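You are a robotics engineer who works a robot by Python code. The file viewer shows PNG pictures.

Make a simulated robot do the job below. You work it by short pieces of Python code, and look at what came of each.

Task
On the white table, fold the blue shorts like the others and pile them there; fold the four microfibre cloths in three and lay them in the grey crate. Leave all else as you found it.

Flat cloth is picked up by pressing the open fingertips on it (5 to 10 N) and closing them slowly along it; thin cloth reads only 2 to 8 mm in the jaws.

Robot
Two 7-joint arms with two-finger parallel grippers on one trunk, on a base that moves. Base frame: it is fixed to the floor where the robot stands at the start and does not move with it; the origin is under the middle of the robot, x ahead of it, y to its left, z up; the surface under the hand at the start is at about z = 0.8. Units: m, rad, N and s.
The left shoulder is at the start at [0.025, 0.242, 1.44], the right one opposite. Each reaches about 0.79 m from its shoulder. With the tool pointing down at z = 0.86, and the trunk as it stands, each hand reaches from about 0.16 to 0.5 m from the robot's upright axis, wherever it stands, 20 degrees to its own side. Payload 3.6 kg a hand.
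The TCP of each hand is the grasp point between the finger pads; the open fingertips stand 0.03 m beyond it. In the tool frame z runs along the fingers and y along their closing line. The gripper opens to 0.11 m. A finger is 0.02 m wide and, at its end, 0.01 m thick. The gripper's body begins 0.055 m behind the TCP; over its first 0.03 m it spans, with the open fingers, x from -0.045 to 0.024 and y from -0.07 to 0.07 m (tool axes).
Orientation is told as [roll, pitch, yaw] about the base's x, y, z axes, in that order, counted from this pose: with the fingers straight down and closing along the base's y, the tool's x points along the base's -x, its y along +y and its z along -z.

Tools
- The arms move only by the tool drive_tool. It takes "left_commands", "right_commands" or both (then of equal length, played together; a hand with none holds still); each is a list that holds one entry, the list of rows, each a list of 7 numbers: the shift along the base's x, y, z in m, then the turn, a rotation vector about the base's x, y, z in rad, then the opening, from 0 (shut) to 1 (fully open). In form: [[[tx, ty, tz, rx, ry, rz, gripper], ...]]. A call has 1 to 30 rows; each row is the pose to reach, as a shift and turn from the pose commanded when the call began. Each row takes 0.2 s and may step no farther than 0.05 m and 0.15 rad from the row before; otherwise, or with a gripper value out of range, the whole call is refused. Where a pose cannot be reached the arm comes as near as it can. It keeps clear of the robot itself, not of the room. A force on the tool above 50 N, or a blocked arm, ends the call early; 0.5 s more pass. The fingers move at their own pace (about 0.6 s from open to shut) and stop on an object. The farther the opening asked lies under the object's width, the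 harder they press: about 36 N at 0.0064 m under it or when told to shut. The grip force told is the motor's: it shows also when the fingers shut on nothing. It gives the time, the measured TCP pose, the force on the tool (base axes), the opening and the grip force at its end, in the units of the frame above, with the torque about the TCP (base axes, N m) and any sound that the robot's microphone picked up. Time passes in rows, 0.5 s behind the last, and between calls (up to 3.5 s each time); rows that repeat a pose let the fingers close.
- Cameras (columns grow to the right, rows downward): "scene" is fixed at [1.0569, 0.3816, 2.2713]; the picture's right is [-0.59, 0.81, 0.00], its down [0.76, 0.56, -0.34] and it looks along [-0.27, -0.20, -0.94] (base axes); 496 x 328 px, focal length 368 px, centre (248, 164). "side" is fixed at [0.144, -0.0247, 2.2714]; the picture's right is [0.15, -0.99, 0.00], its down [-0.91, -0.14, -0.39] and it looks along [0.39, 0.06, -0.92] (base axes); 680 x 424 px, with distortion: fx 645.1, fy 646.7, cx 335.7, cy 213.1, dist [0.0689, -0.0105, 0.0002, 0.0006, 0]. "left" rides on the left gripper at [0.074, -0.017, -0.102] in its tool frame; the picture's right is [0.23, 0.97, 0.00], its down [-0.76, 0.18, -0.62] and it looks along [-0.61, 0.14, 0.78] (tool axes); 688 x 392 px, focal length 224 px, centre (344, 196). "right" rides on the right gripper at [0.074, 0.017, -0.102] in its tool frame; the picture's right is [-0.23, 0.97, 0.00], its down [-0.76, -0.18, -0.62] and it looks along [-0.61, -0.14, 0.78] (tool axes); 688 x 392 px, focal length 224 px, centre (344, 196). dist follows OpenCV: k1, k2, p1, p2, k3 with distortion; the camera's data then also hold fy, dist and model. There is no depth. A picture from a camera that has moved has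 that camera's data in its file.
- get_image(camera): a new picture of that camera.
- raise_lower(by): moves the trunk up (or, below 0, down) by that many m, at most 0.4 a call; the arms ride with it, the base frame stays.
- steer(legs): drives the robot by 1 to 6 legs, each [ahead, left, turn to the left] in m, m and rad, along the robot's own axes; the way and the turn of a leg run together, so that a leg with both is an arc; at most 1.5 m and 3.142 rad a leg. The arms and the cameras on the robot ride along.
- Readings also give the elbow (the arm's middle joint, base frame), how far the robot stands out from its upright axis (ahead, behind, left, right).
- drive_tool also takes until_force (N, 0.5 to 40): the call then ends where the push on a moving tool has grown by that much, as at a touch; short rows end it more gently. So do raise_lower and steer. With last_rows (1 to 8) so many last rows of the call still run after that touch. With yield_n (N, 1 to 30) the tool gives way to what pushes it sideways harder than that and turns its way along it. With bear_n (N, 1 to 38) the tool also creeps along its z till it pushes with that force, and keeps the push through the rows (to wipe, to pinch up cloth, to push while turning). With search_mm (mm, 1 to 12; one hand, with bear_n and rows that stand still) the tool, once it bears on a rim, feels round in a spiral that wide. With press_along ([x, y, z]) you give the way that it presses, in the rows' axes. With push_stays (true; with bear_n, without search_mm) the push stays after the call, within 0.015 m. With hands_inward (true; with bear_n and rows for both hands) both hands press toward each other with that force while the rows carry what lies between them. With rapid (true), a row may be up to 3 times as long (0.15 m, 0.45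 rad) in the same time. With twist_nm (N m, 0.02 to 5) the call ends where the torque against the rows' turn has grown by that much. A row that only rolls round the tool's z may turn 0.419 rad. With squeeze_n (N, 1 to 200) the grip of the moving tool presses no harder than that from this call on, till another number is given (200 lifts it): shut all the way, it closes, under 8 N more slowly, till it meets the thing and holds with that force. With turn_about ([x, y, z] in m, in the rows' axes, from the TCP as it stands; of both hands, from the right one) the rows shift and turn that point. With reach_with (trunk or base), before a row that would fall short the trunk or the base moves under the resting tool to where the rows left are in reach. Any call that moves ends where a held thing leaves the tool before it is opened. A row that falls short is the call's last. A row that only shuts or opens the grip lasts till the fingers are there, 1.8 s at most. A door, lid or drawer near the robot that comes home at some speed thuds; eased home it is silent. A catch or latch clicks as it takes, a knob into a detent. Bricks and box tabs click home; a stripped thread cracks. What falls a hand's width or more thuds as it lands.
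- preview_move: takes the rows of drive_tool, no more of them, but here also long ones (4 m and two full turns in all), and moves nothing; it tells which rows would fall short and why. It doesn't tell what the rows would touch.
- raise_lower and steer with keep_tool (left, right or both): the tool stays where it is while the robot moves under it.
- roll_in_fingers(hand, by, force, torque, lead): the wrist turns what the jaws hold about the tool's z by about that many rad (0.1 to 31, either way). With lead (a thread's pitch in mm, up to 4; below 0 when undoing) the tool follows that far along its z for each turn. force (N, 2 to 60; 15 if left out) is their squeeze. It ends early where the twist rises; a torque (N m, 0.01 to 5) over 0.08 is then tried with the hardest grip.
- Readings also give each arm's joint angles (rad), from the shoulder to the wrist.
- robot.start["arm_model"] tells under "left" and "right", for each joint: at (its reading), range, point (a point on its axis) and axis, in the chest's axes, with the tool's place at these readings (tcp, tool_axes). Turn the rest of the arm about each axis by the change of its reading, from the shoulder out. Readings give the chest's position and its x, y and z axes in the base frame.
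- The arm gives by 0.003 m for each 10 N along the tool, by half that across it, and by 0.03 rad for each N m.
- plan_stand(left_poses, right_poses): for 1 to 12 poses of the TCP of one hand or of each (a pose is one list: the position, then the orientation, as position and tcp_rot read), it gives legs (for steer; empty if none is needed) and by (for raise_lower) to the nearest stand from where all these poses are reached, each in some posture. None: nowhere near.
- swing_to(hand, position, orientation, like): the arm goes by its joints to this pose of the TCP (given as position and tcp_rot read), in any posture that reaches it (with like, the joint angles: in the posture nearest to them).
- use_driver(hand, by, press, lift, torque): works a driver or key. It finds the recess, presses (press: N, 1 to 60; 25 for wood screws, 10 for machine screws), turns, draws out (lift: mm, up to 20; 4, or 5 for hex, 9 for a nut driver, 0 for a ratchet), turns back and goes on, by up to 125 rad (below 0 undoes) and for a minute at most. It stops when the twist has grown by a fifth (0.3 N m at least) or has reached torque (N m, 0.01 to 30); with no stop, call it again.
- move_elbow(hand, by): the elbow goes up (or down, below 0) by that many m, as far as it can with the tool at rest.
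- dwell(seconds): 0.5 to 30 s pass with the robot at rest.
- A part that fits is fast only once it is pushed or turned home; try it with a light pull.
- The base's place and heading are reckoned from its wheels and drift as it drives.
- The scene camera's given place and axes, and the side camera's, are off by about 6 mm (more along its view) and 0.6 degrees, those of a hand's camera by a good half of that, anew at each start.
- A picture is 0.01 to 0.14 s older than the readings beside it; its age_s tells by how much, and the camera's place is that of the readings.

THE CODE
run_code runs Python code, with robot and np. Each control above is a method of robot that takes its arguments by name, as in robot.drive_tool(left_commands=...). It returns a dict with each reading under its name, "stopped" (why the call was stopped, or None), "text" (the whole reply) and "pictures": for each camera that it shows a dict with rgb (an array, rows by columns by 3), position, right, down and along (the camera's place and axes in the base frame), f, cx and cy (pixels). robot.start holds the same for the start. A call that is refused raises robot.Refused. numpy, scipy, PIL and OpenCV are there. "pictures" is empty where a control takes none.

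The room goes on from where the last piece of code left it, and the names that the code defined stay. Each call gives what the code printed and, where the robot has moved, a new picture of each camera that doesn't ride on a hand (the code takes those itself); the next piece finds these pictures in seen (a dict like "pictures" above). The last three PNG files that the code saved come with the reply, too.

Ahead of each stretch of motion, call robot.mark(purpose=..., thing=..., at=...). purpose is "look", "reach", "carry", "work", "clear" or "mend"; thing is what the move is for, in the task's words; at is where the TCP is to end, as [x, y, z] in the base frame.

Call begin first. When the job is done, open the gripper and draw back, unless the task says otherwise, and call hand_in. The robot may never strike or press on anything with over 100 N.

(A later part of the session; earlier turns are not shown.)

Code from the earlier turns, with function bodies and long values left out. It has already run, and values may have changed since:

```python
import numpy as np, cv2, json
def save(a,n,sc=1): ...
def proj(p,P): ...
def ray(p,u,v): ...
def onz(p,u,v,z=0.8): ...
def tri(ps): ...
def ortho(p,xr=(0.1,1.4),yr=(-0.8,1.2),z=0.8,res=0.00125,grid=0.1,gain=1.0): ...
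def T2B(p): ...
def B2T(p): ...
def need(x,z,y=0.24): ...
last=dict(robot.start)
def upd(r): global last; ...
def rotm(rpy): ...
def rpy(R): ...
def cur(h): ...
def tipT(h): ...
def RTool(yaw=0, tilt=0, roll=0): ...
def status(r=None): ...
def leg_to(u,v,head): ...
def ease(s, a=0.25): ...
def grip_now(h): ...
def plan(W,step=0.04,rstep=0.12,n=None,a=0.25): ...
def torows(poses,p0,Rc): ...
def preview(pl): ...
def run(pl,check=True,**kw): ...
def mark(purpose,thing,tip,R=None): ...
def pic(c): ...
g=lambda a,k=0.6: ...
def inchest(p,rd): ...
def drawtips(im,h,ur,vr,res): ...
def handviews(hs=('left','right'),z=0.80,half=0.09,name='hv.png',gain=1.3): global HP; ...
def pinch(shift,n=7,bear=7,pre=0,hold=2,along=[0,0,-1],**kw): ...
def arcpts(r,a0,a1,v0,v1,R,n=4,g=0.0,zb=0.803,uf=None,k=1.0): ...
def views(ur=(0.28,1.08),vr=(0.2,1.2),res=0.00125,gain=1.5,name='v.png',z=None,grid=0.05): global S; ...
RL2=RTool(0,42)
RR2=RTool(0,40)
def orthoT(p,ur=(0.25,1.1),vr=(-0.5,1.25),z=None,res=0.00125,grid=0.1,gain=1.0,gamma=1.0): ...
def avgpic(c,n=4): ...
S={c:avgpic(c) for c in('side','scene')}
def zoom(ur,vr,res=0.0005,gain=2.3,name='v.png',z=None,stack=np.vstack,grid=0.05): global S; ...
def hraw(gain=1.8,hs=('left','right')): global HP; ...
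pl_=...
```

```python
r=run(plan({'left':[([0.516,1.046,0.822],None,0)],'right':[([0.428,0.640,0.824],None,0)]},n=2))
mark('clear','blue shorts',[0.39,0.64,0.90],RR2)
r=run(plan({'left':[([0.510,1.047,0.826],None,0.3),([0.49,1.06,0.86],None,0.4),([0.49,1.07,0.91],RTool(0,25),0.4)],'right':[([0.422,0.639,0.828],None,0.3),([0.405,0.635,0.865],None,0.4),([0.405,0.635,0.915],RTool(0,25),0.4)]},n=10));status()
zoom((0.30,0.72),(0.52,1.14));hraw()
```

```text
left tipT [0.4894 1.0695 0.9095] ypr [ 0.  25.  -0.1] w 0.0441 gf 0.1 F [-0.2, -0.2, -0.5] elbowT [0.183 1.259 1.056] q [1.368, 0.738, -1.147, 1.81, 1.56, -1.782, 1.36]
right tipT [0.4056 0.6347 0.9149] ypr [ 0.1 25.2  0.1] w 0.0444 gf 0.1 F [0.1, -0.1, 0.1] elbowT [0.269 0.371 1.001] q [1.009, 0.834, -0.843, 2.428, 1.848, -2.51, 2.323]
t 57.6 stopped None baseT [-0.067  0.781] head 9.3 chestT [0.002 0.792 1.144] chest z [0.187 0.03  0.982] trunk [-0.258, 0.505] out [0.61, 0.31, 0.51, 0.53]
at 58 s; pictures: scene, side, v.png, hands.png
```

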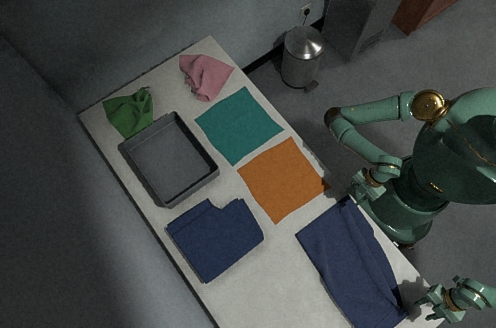

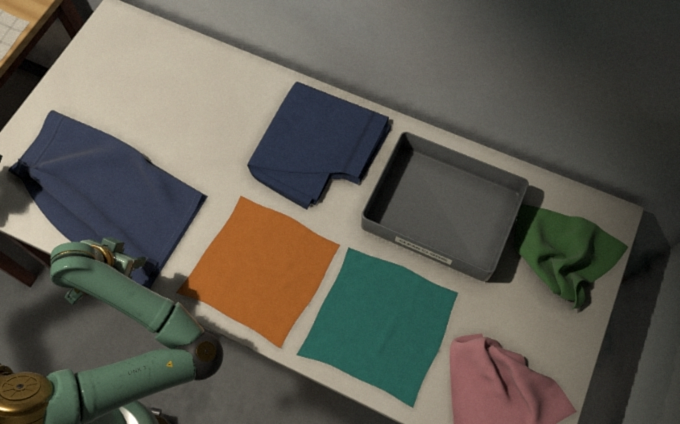

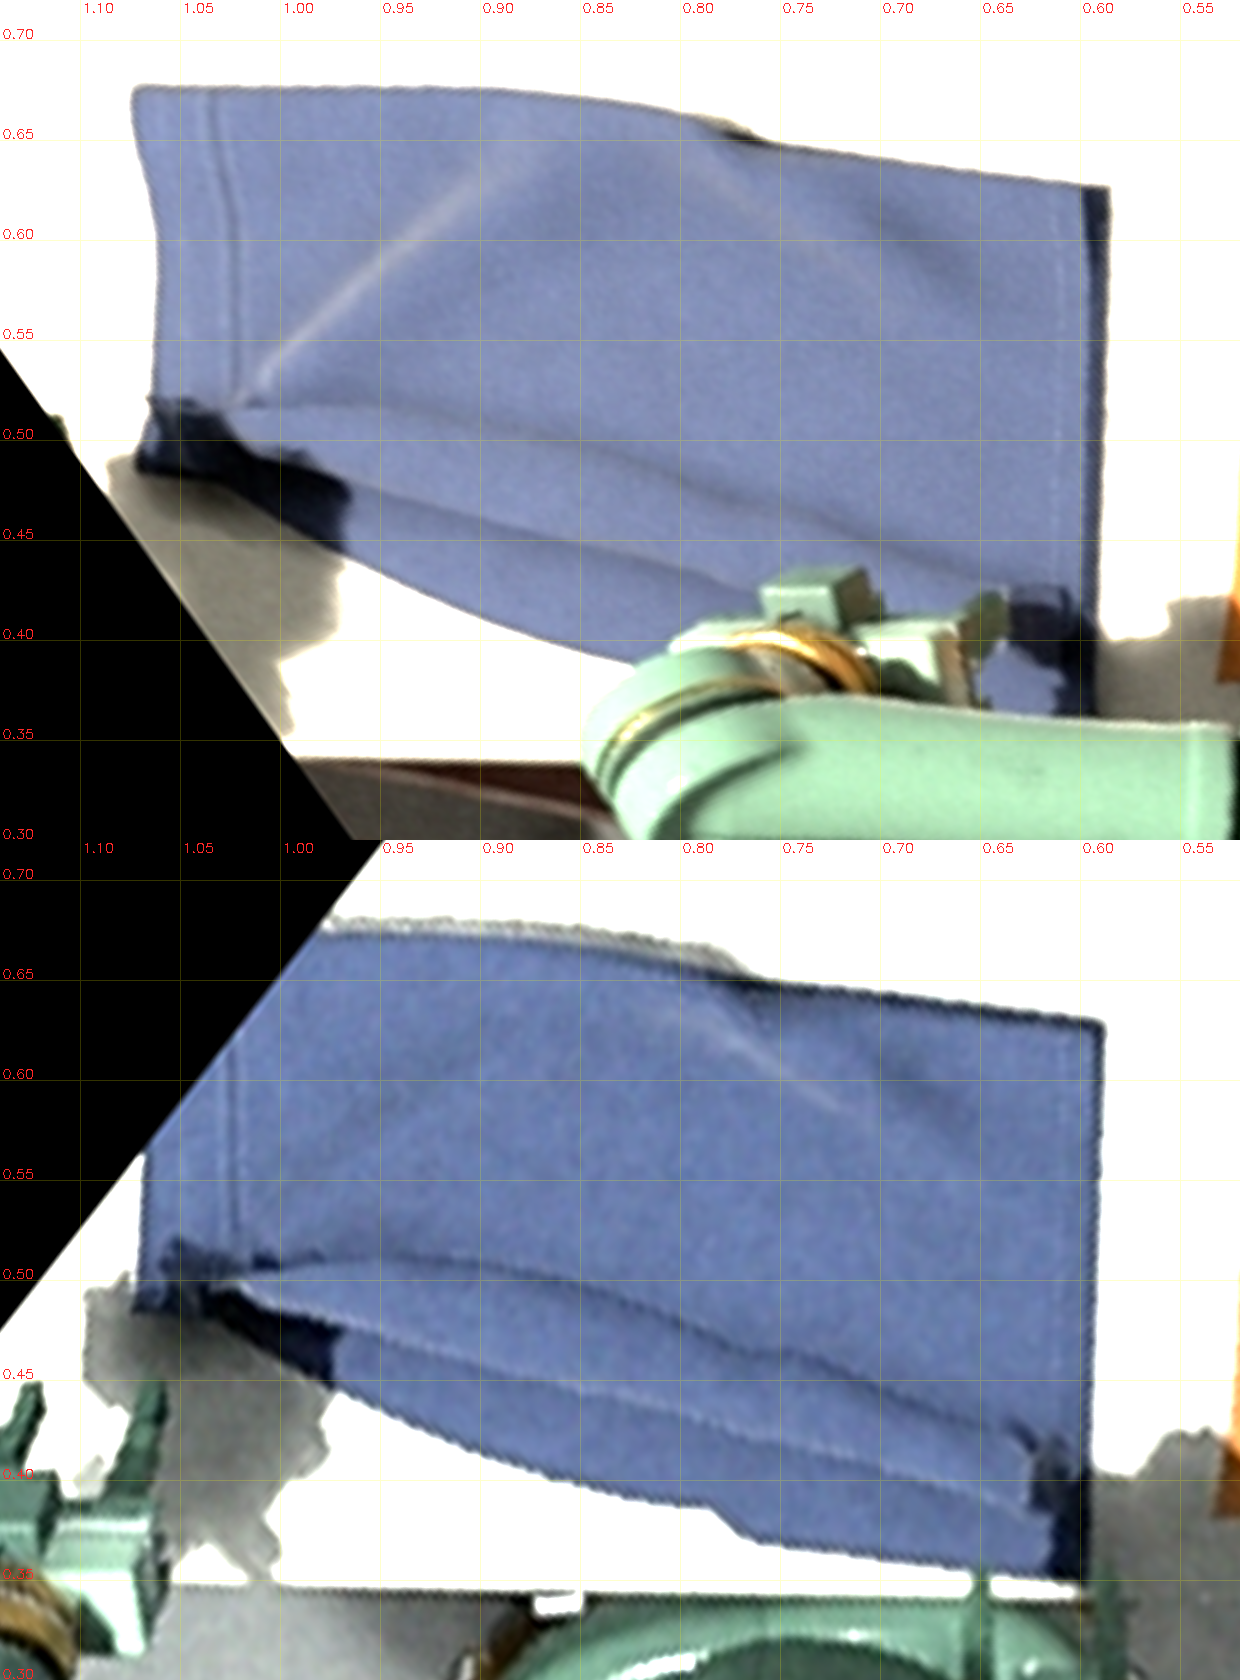

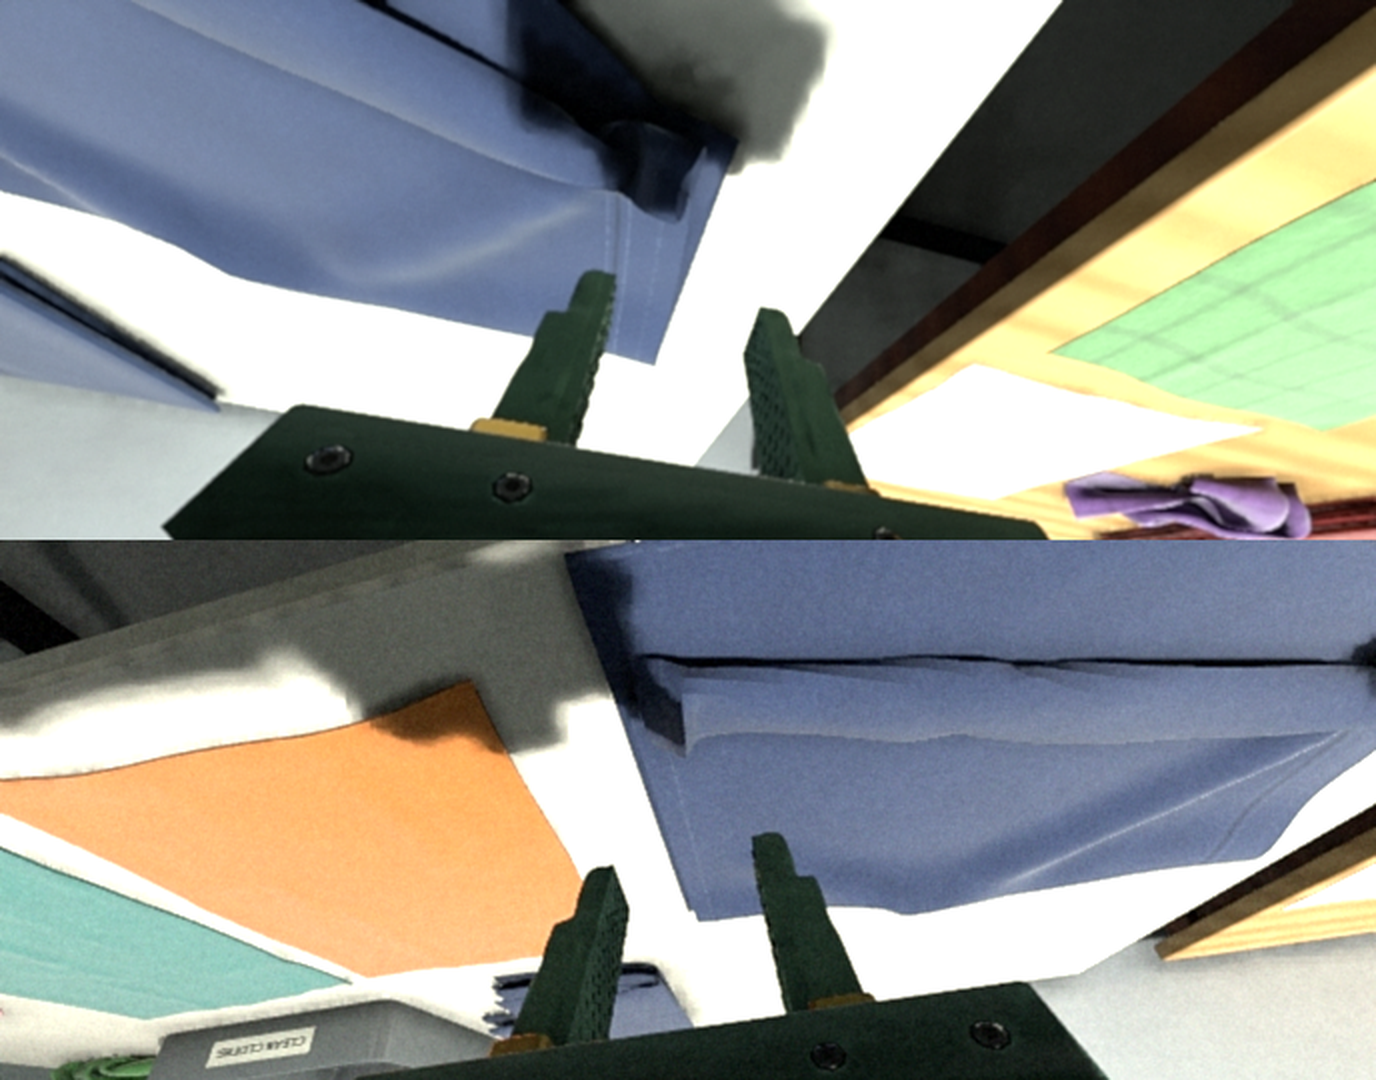

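```python
save(np.vstack([orthoT(HP[h],(0.33,0.72),(0.55,1.14),z=0.80,res=0.0005,gain=2.3,grid=0.05) for h in('left','right')]),'v.png')
print(B2T(HP['left']['position']),B2T(HP['right']['position']))
```

```text
[0.36689941 1.05316232 0.9975    ] [0.28234759 0.65132189 1.003     ]
at 58 s; pictures: v.png
```

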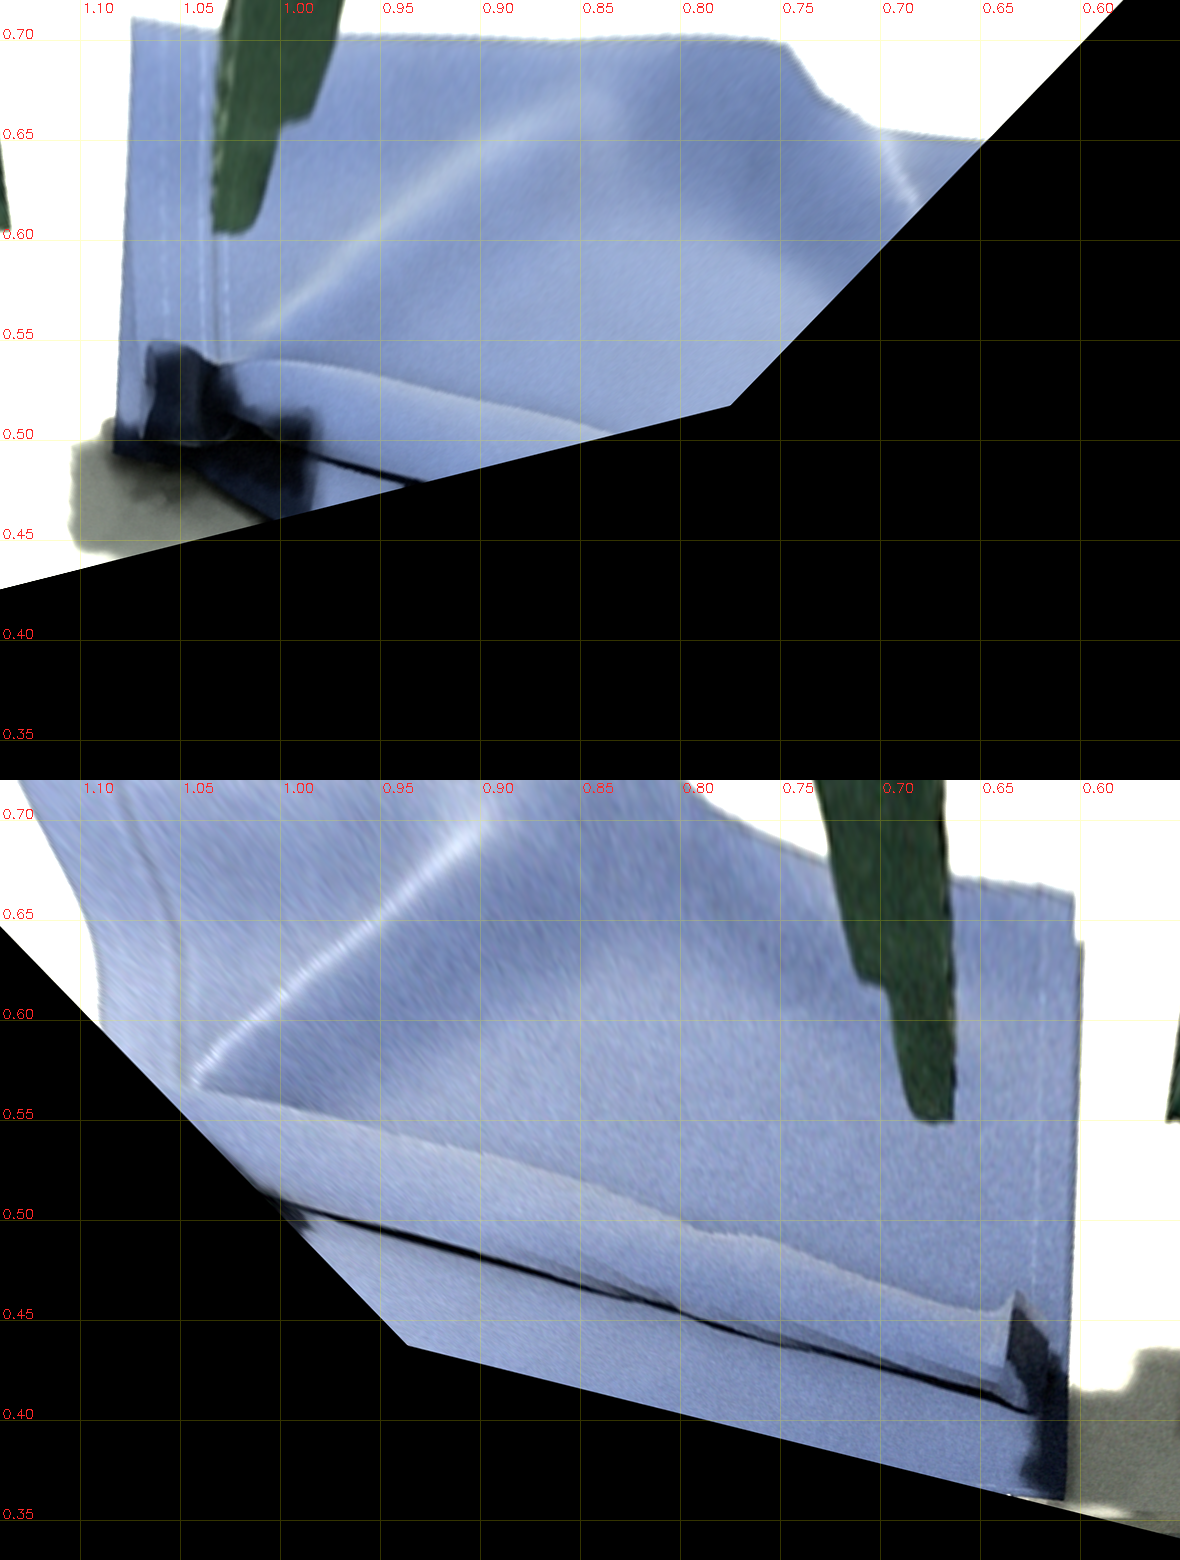

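```python
mark('mend','blue shorts',[0.505,0.715,0.81],RTool(0,-20))
r=upd(robot.steer(legs=[leg_to(0.11,0.80,9)]));status()
RSl=RTool(-13,-20);RSr=RTool(-15,-20)
r=run(plan({'left':[([0.575,0.94,0.85],RSl,1.0),([0.553,0.935,0.822],RSl,1.0)],'right':[([0.53,0.715,0.85],RSr,1.0),([0.502,0.718,0.822],RSr,1.0)]}));status()
handviews(half=0.12,gain=1.8)
```

```text
left tipT [0.6714 1.0857 0.9098] ypr [-0.3 25.  -0.2] w 0.0441 gf 0.1 F [-0.4, -0.3, -0.1] elbowT [0.366 1.277 1.057] q [1.368, 0.738, -1.147, 1.81, 1.56, -1.78, 1.36]
right tipT [0.5847 0.651  0.9154] ypr [-0.3 25.2  0.2] w 0.0444 gf 0.1 F [0.1, -0.3, -0.4] elbowT [0.446 0.388 1.001] q [1.009, 0.836, -0.841, 2.429, 1.85, -2.51, 2.323]
t 60.8 stopped None baseT [0.114 0.797] head 8.7 chestT [0.182 0.811 1.144] chest z [0.187 0.029 0.982] trunk [-0.257, 0.506] out [0.61, 0.32, 0.51, 0.53]
left tipT [0.5527 0.9342 0.8223] ypr [-13.  -19.7   0.1] w 0.1101 gf 0.0 F [-0.3, 0.1, -0.2] elbowT [0.449 1.146 1.054] q [1.468, 0.25, -1.511, 1.421, 2.309, -2.194, 1.578]
right tipT [0.5015 0.7175 0.8225] ypr [-15.1 -19.9   0.1] w 0.1101 gf 0.1 F [0.1, 0.4, 0.0] elbowT [0.464 0.434 0.978] q [1.025, 0.668, -1.045, 1.997, 2.234, -2.258, 2.429]
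t 63.1 stopped None baseT [0.114 0.797] head 8.7 chestT [0.181 0.811 1.145] chest z [0.186 0.029 0.982] trunk [-0.257, 0.506] out [0.58, 0.32, 0.36, 0.49]
at 63 s; pictures: scene, side, hv.png
```

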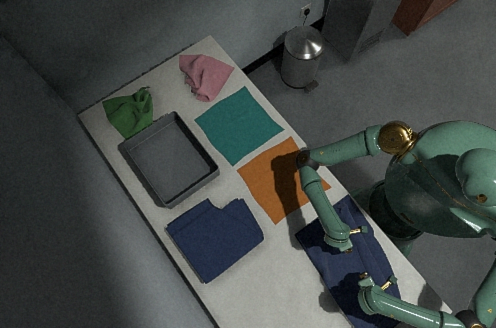

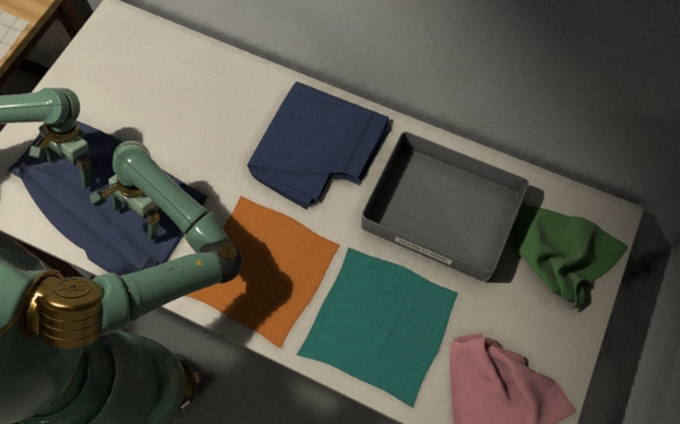

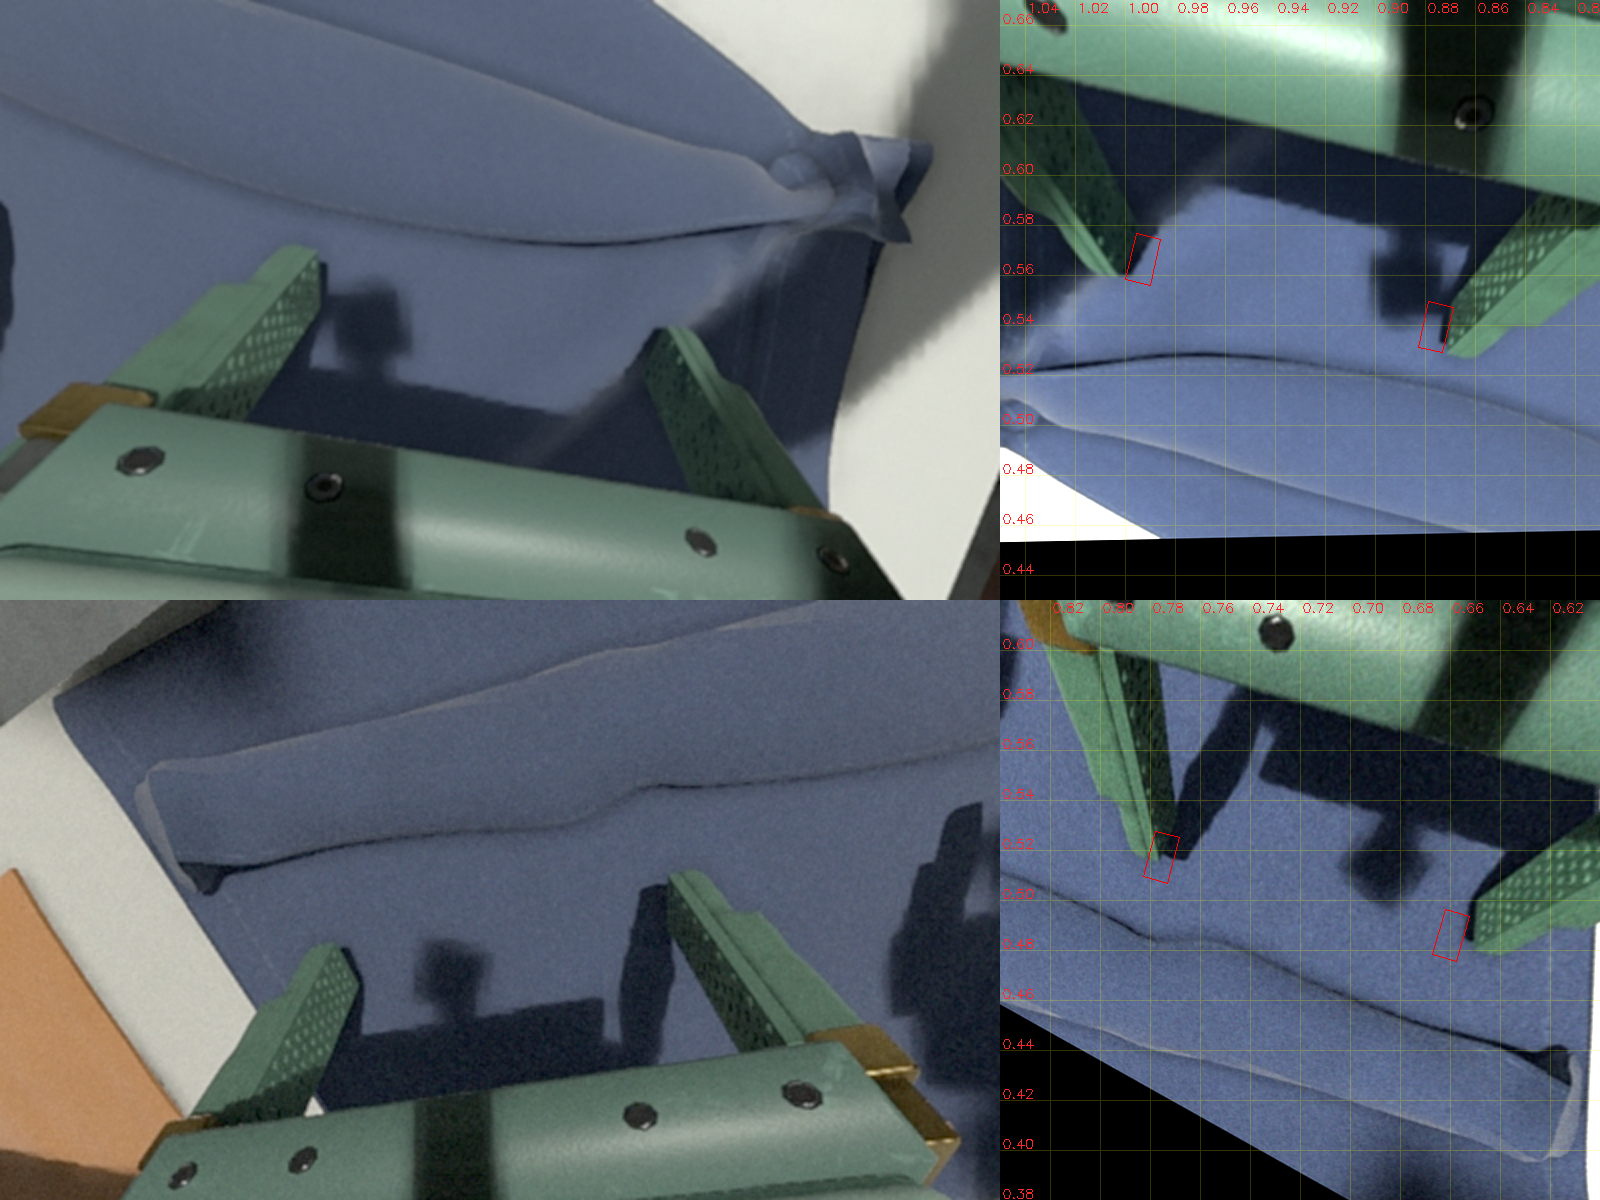

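```python
RSl=RTool(-11,-6);RSr=RTool(-15,-6)
r=run(plan({'left':[([0.553,0.935,0.809],RSl,1.0)],'right':[([0.498,0.717,0.809],RSr,1.0)]}))
rows=[[0,0,0,0,0,0,1.0]]*4
r=upd(robot.drive_tool(left_commands=[rows],right_commands=[rows],bear_n=2.5,press_along=[0,0,-1]));status()
for h in('left','right'):print(last[h+'_wrist_torque'])
handviews(half=0.12,gain=1.8)
```

```text
left tipT [0.5528 0.9352 0.8052] ypr [-11.1  -6.4  -0.2] w 0.1101 gf 0.1 F [-0.4, 0.0, -0.1] elbowT [0.427 1.179 1.03 ] q [1.37, 0.367, -1.445, 1.67, 1.976, -2.026, 1.609]
right tipT [0.4978 0.7174 0.8064] ypr [-15.   -6.3   0. ] w 0.1101 gf 0.1 F [0.1, -0.2, 0.1] elbowT [0.458 0.434 0.969] q [0.991, 0.668, -1.112, 2.157, 1.969, -2.267, 2.543]
t 65.3 stopped None baseT [0.114 0.797] head 8.7 chestT [0.181 0.811 1.144] chest z [0.186 0.029 0.982] trunk [-0.257, 0.506] out [0.54, 0.32, 0.39, 0.49]
[0.02, -0.06, 0.01]
[0.01, 0.01, 0.0]
at 65 s; pictures: scene, side, hv.png
```

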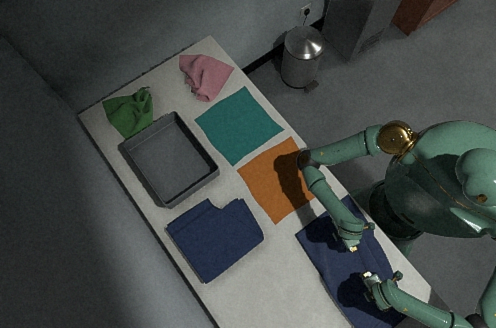

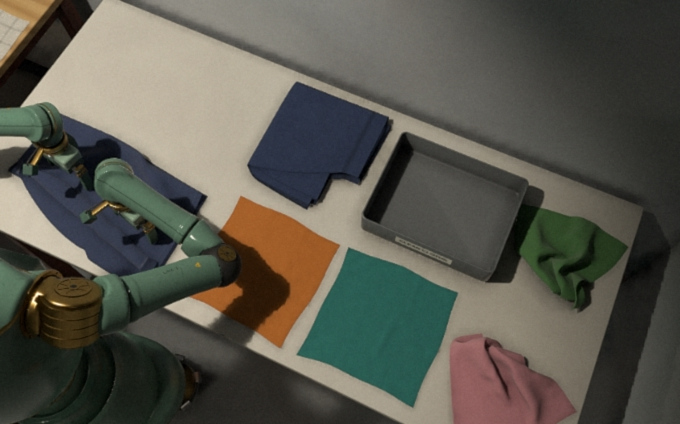

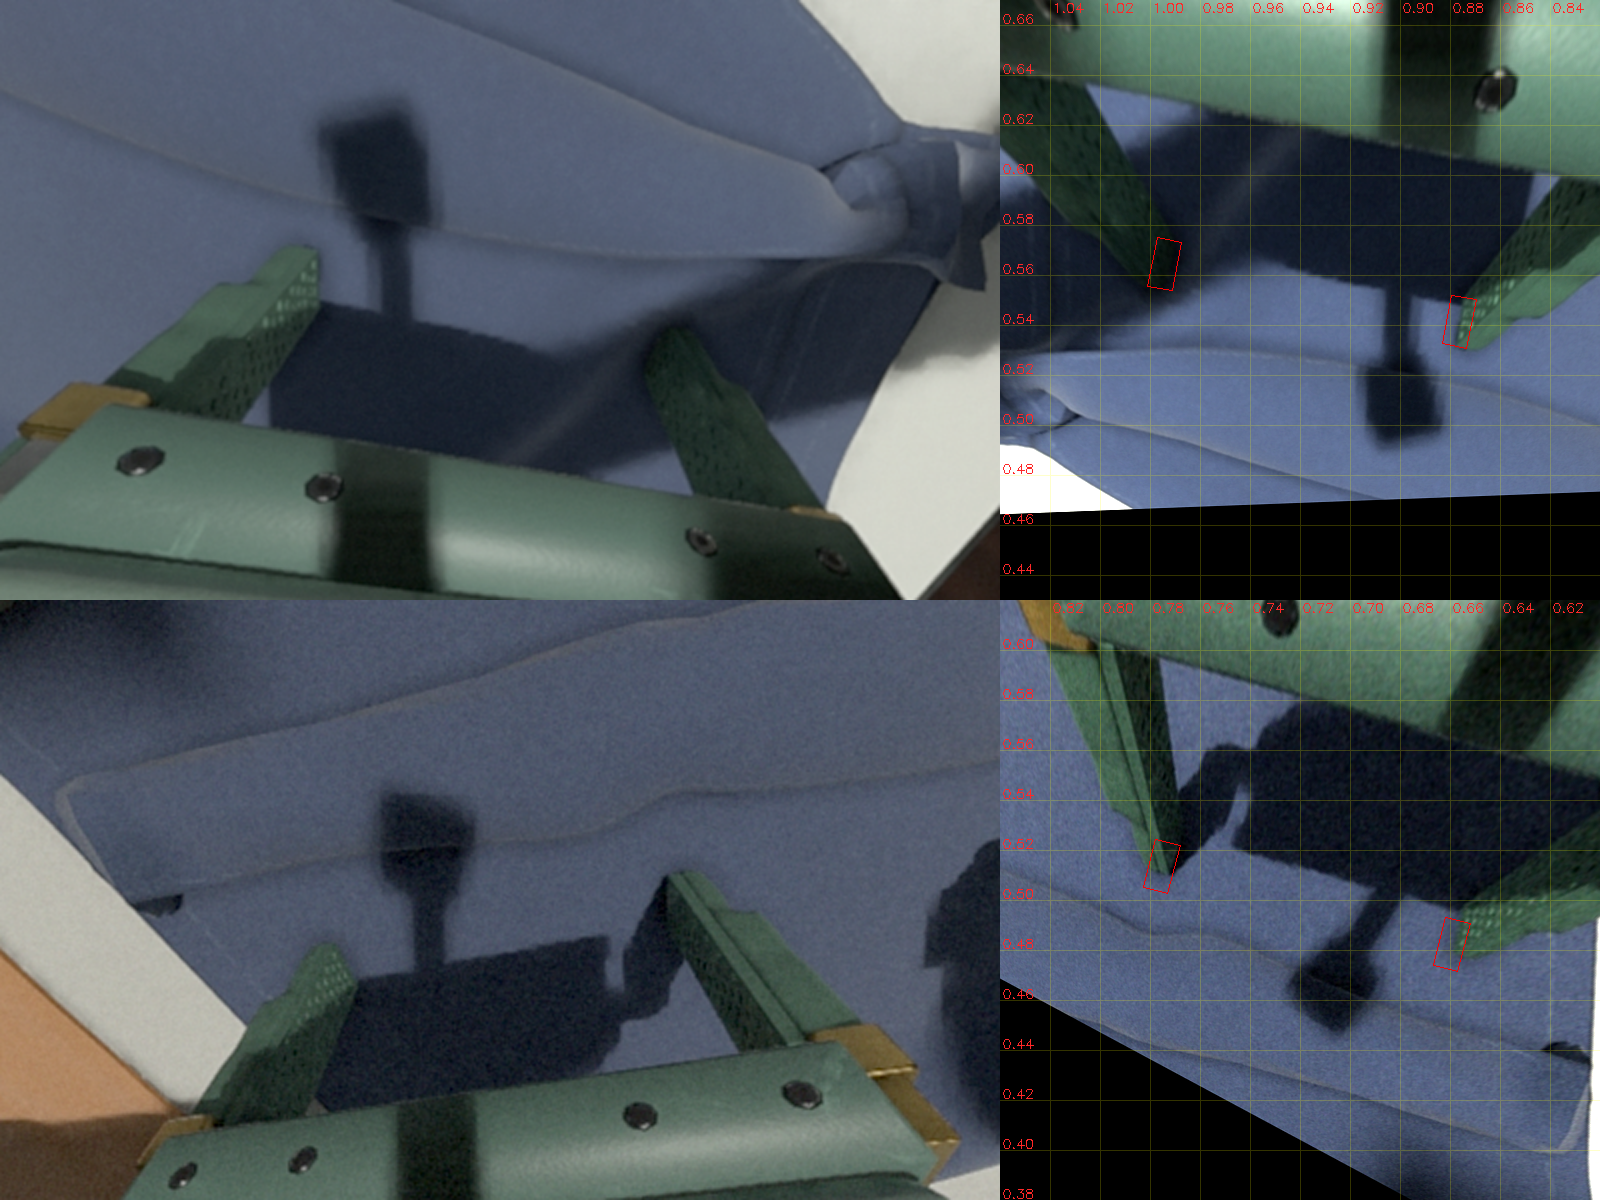

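```python
mark('mend','blue shorts',[0.385,0.735,0.812],RSr)
r=run(plan({'left':[([0.545,0.936,0.8045],RSl,1.0),([0.50,0.944,0.8055],RSl,1.0)],'right':[([0.49,0.718,0.805],RSr,1.0),([0.445,0.727,0.806],RSr,1.0)]},step=0.012));status()
handviews(half=0.12,gain=1.8)
```

```text
left tipT [0.5001 0.9439 0.8056] ypr [-11.2  -5.7  -0.1] w 0.1101 gf 0.1 F [0.1, -0.1, 0.2] elbowT [0.412 1.208 1.031] q [1.367, 0.471, -1.499, 1.92, 1.955, -2.0, 1.751]
right tipT [0.4451 0.7274 0.8052] ypr [-15.   -5.9  -0.2] w 0.1101 gf 0.1 F [-0.1, -0.9, 0.3] elbowT [0.456 0.44  0.962] q [0.986, 0.651, -1.213, 2.313, 1.943, -2.281, 2.74]
t 66.8 stopped None baseT [0.114 0.797] head 8.7 chestT [0.182 0.811 1.144] chest z [0.187 0.029 0.982] trunk [-0.257, 0.506] out [0.48, 0.32, 0.42, 0.48]
at 67 s; pictures: scene, side, hv.png
```

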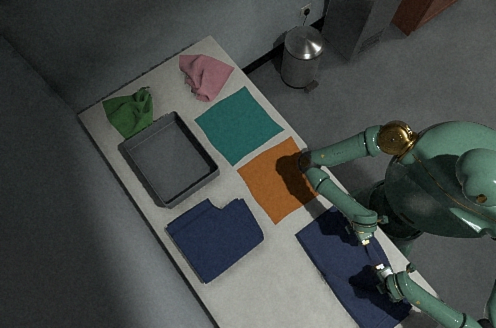

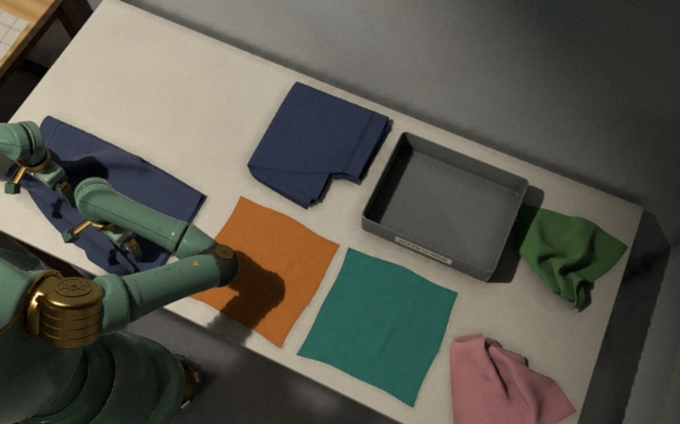

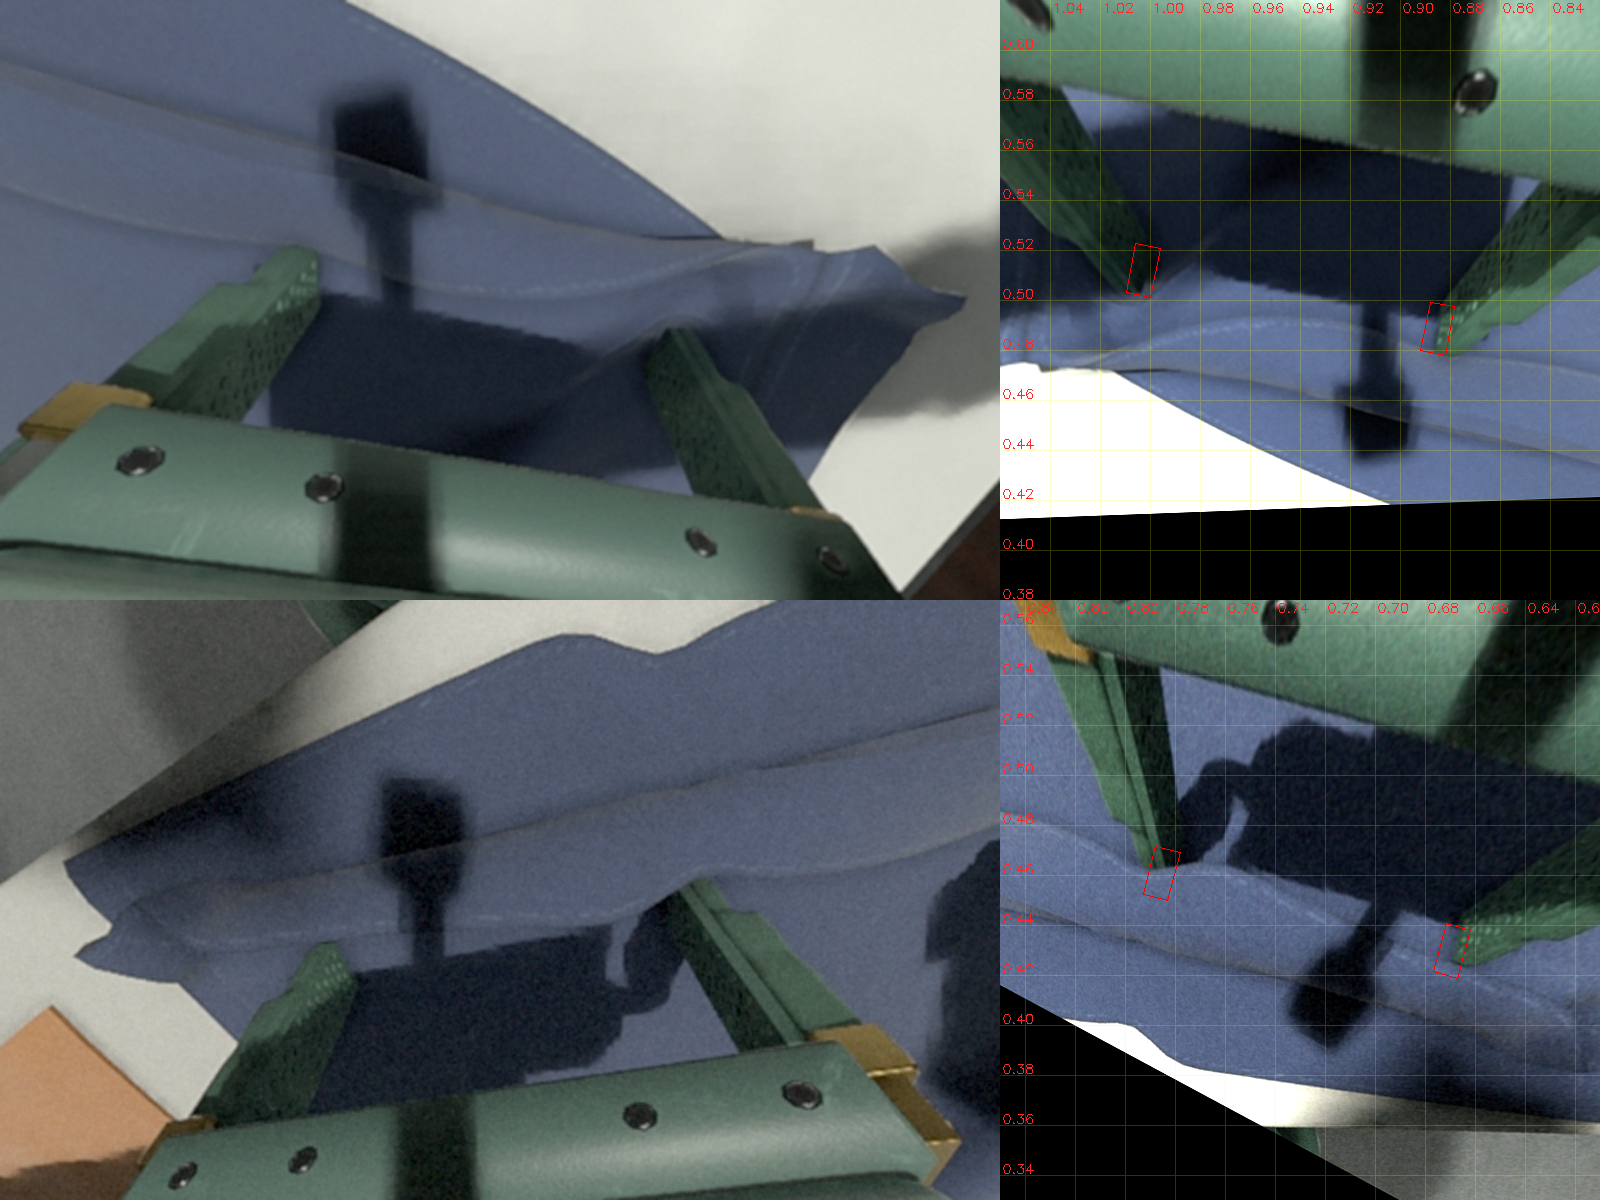

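```python
RSl2=RTool(-11,-5,7)
r=run(plan({'left':[([0.494,0.944,0.8135],RSl2,1.0),([0.472,0.946,0.8145],RSl2,1.0)],'right':[([0.439,0.728,0.806],RSr,1.0),([0.420,0.730,0.8075],RTool(-12,-4),1.0)]},step=0.01,rstep=0.06));status()
handviews(half=0.12,gain=1.8)
```

```text
left tipT [0.4725 0.9469 0.8144] ypr [-11.   -5.    6.9] w 0.1101 gf 0.1 F [0.0, -0.1, -0.1] elbowT [0.424 1.199 1.049] q [1.449, 0.436, -1.611, 2.035, 1.991, -2.08, 1.967]
right tipT [0.4206 0.7293 0.8078] ypr [-12.   -3.9   0.1] w 0.1101 gf 0.1 F [0.1, -0.4, 0.1] elbowT [0.459 0.445 0.962] q [0.997, 0.634, -1.288, 2.4, 1.911, -2.309, 2.819]
t 69.2 stopped None baseT [0.114 0.797] head 8.7 chestT [0.182 0.811 1.144] chest z [0.187 0.029 0.982] trunk [-0.257, 0.506] out [0.45, 0.32, 0.4, 0.47]
at 69 s; pictures: scene, side, hv.png
```

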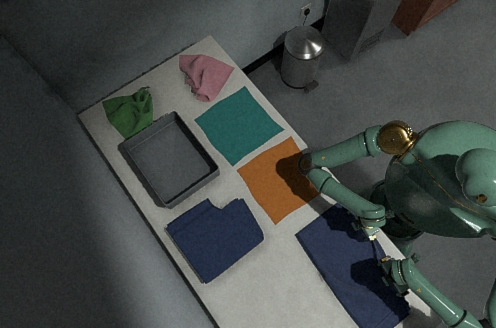

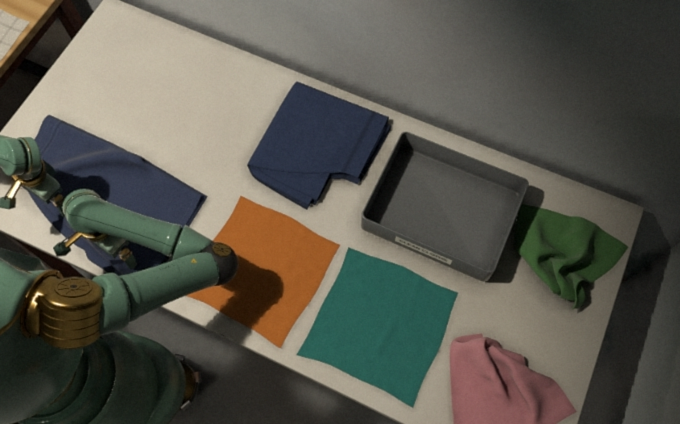

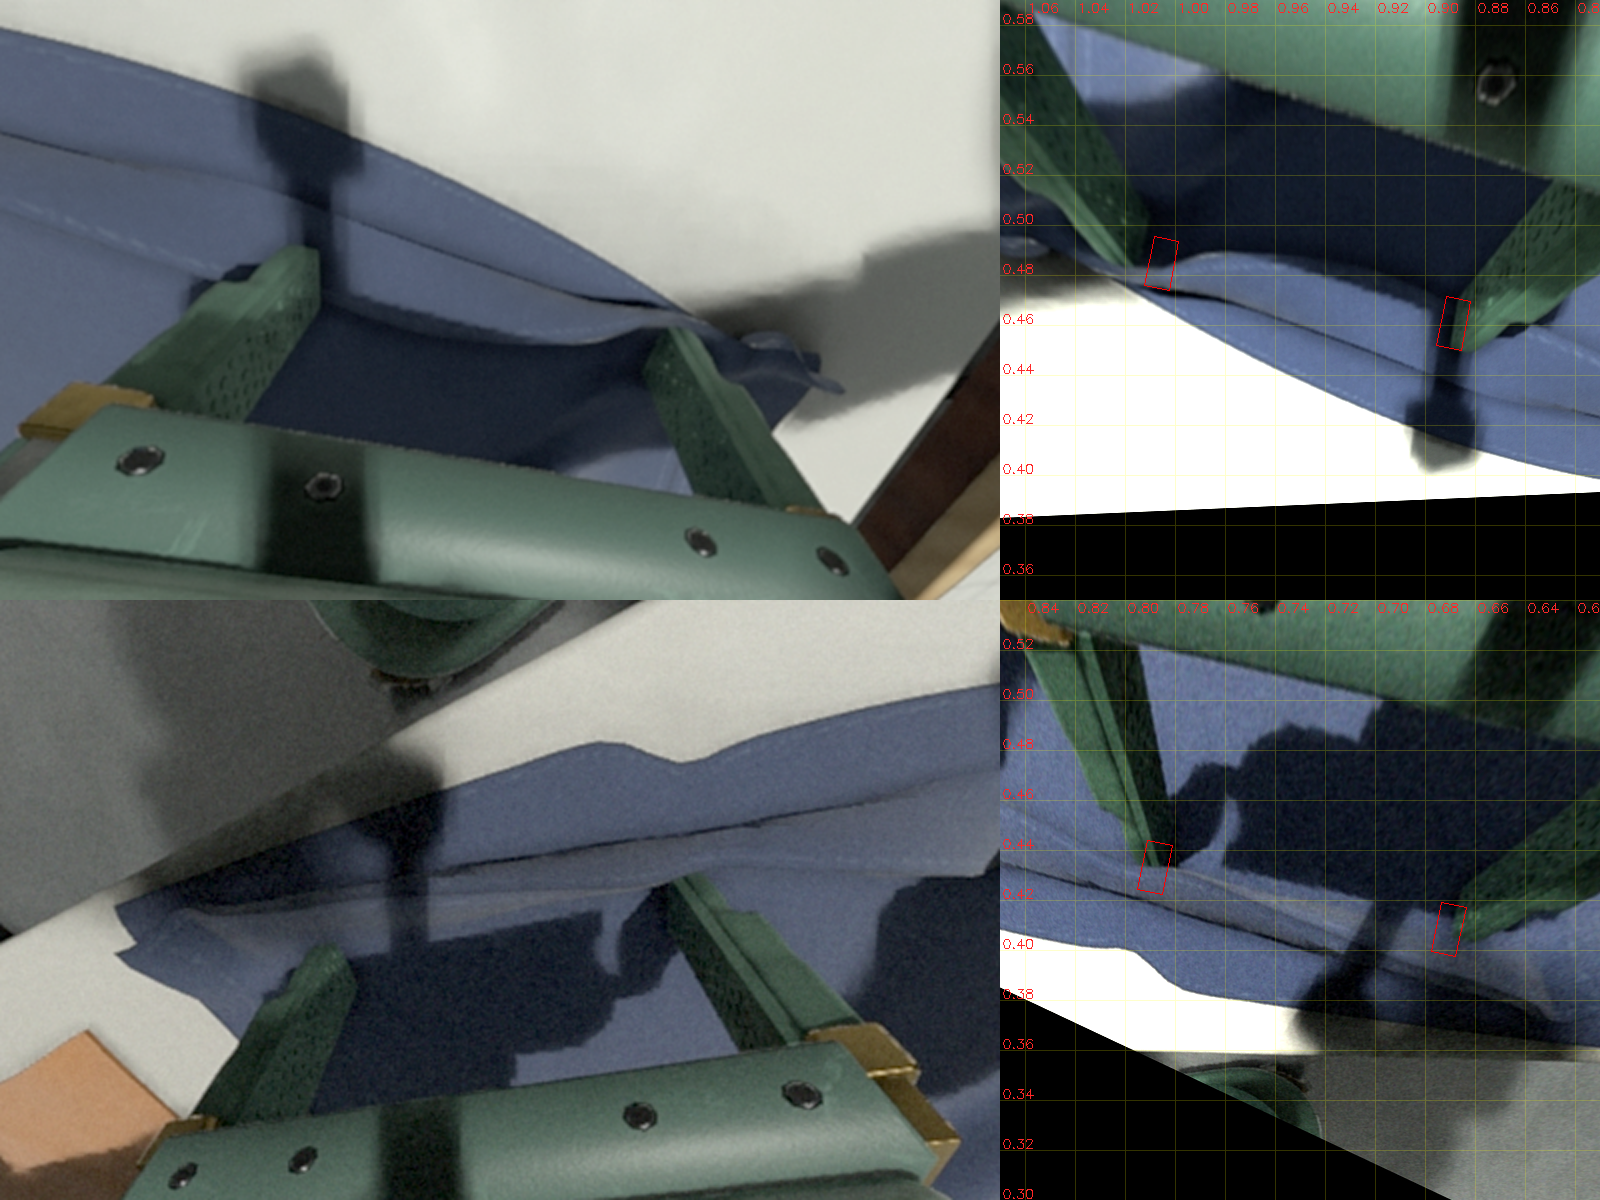

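```python
r=upd(robot.steer(legs=[leg_to(0.114-0.045,0.797+0.007,8.7)]));status()
handviews(half=0.12,gain=1.8)
```

```text
left tipT [0.4249 0.9542 0.8149] ypr [-11.   -4.9   7. ] w 0.1101 gf 0.0 F [-0.3, -0.2, -0.2] elbowT [0.377 1.207 1.05 ] q [1.449, 0.436, -1.611, 2.033, 1.993, -2.08, 1.967]
right tipT [0.3731 0.7367 0.8084] ypr [-12.   -3.8   0.1] w 0.1101 gf 0.2 F [0.1, -0.7, -0.2] elbowT [0.413 0.453 0.962] q [0.997, 0.634, -1.286, 2.4, 1.913, -2.309, 2.819]
t 70.4 stopped None baseT [0.069 0.809] head 8.6 chestT [0.134 0.818 1.144] chest z [0.186 0.029 0.982] trunk [-0.258, 0.505] out [0.45, 0.28, 0.4, 0.47]
at 70 s; pictures: scene, side, hv.png
```

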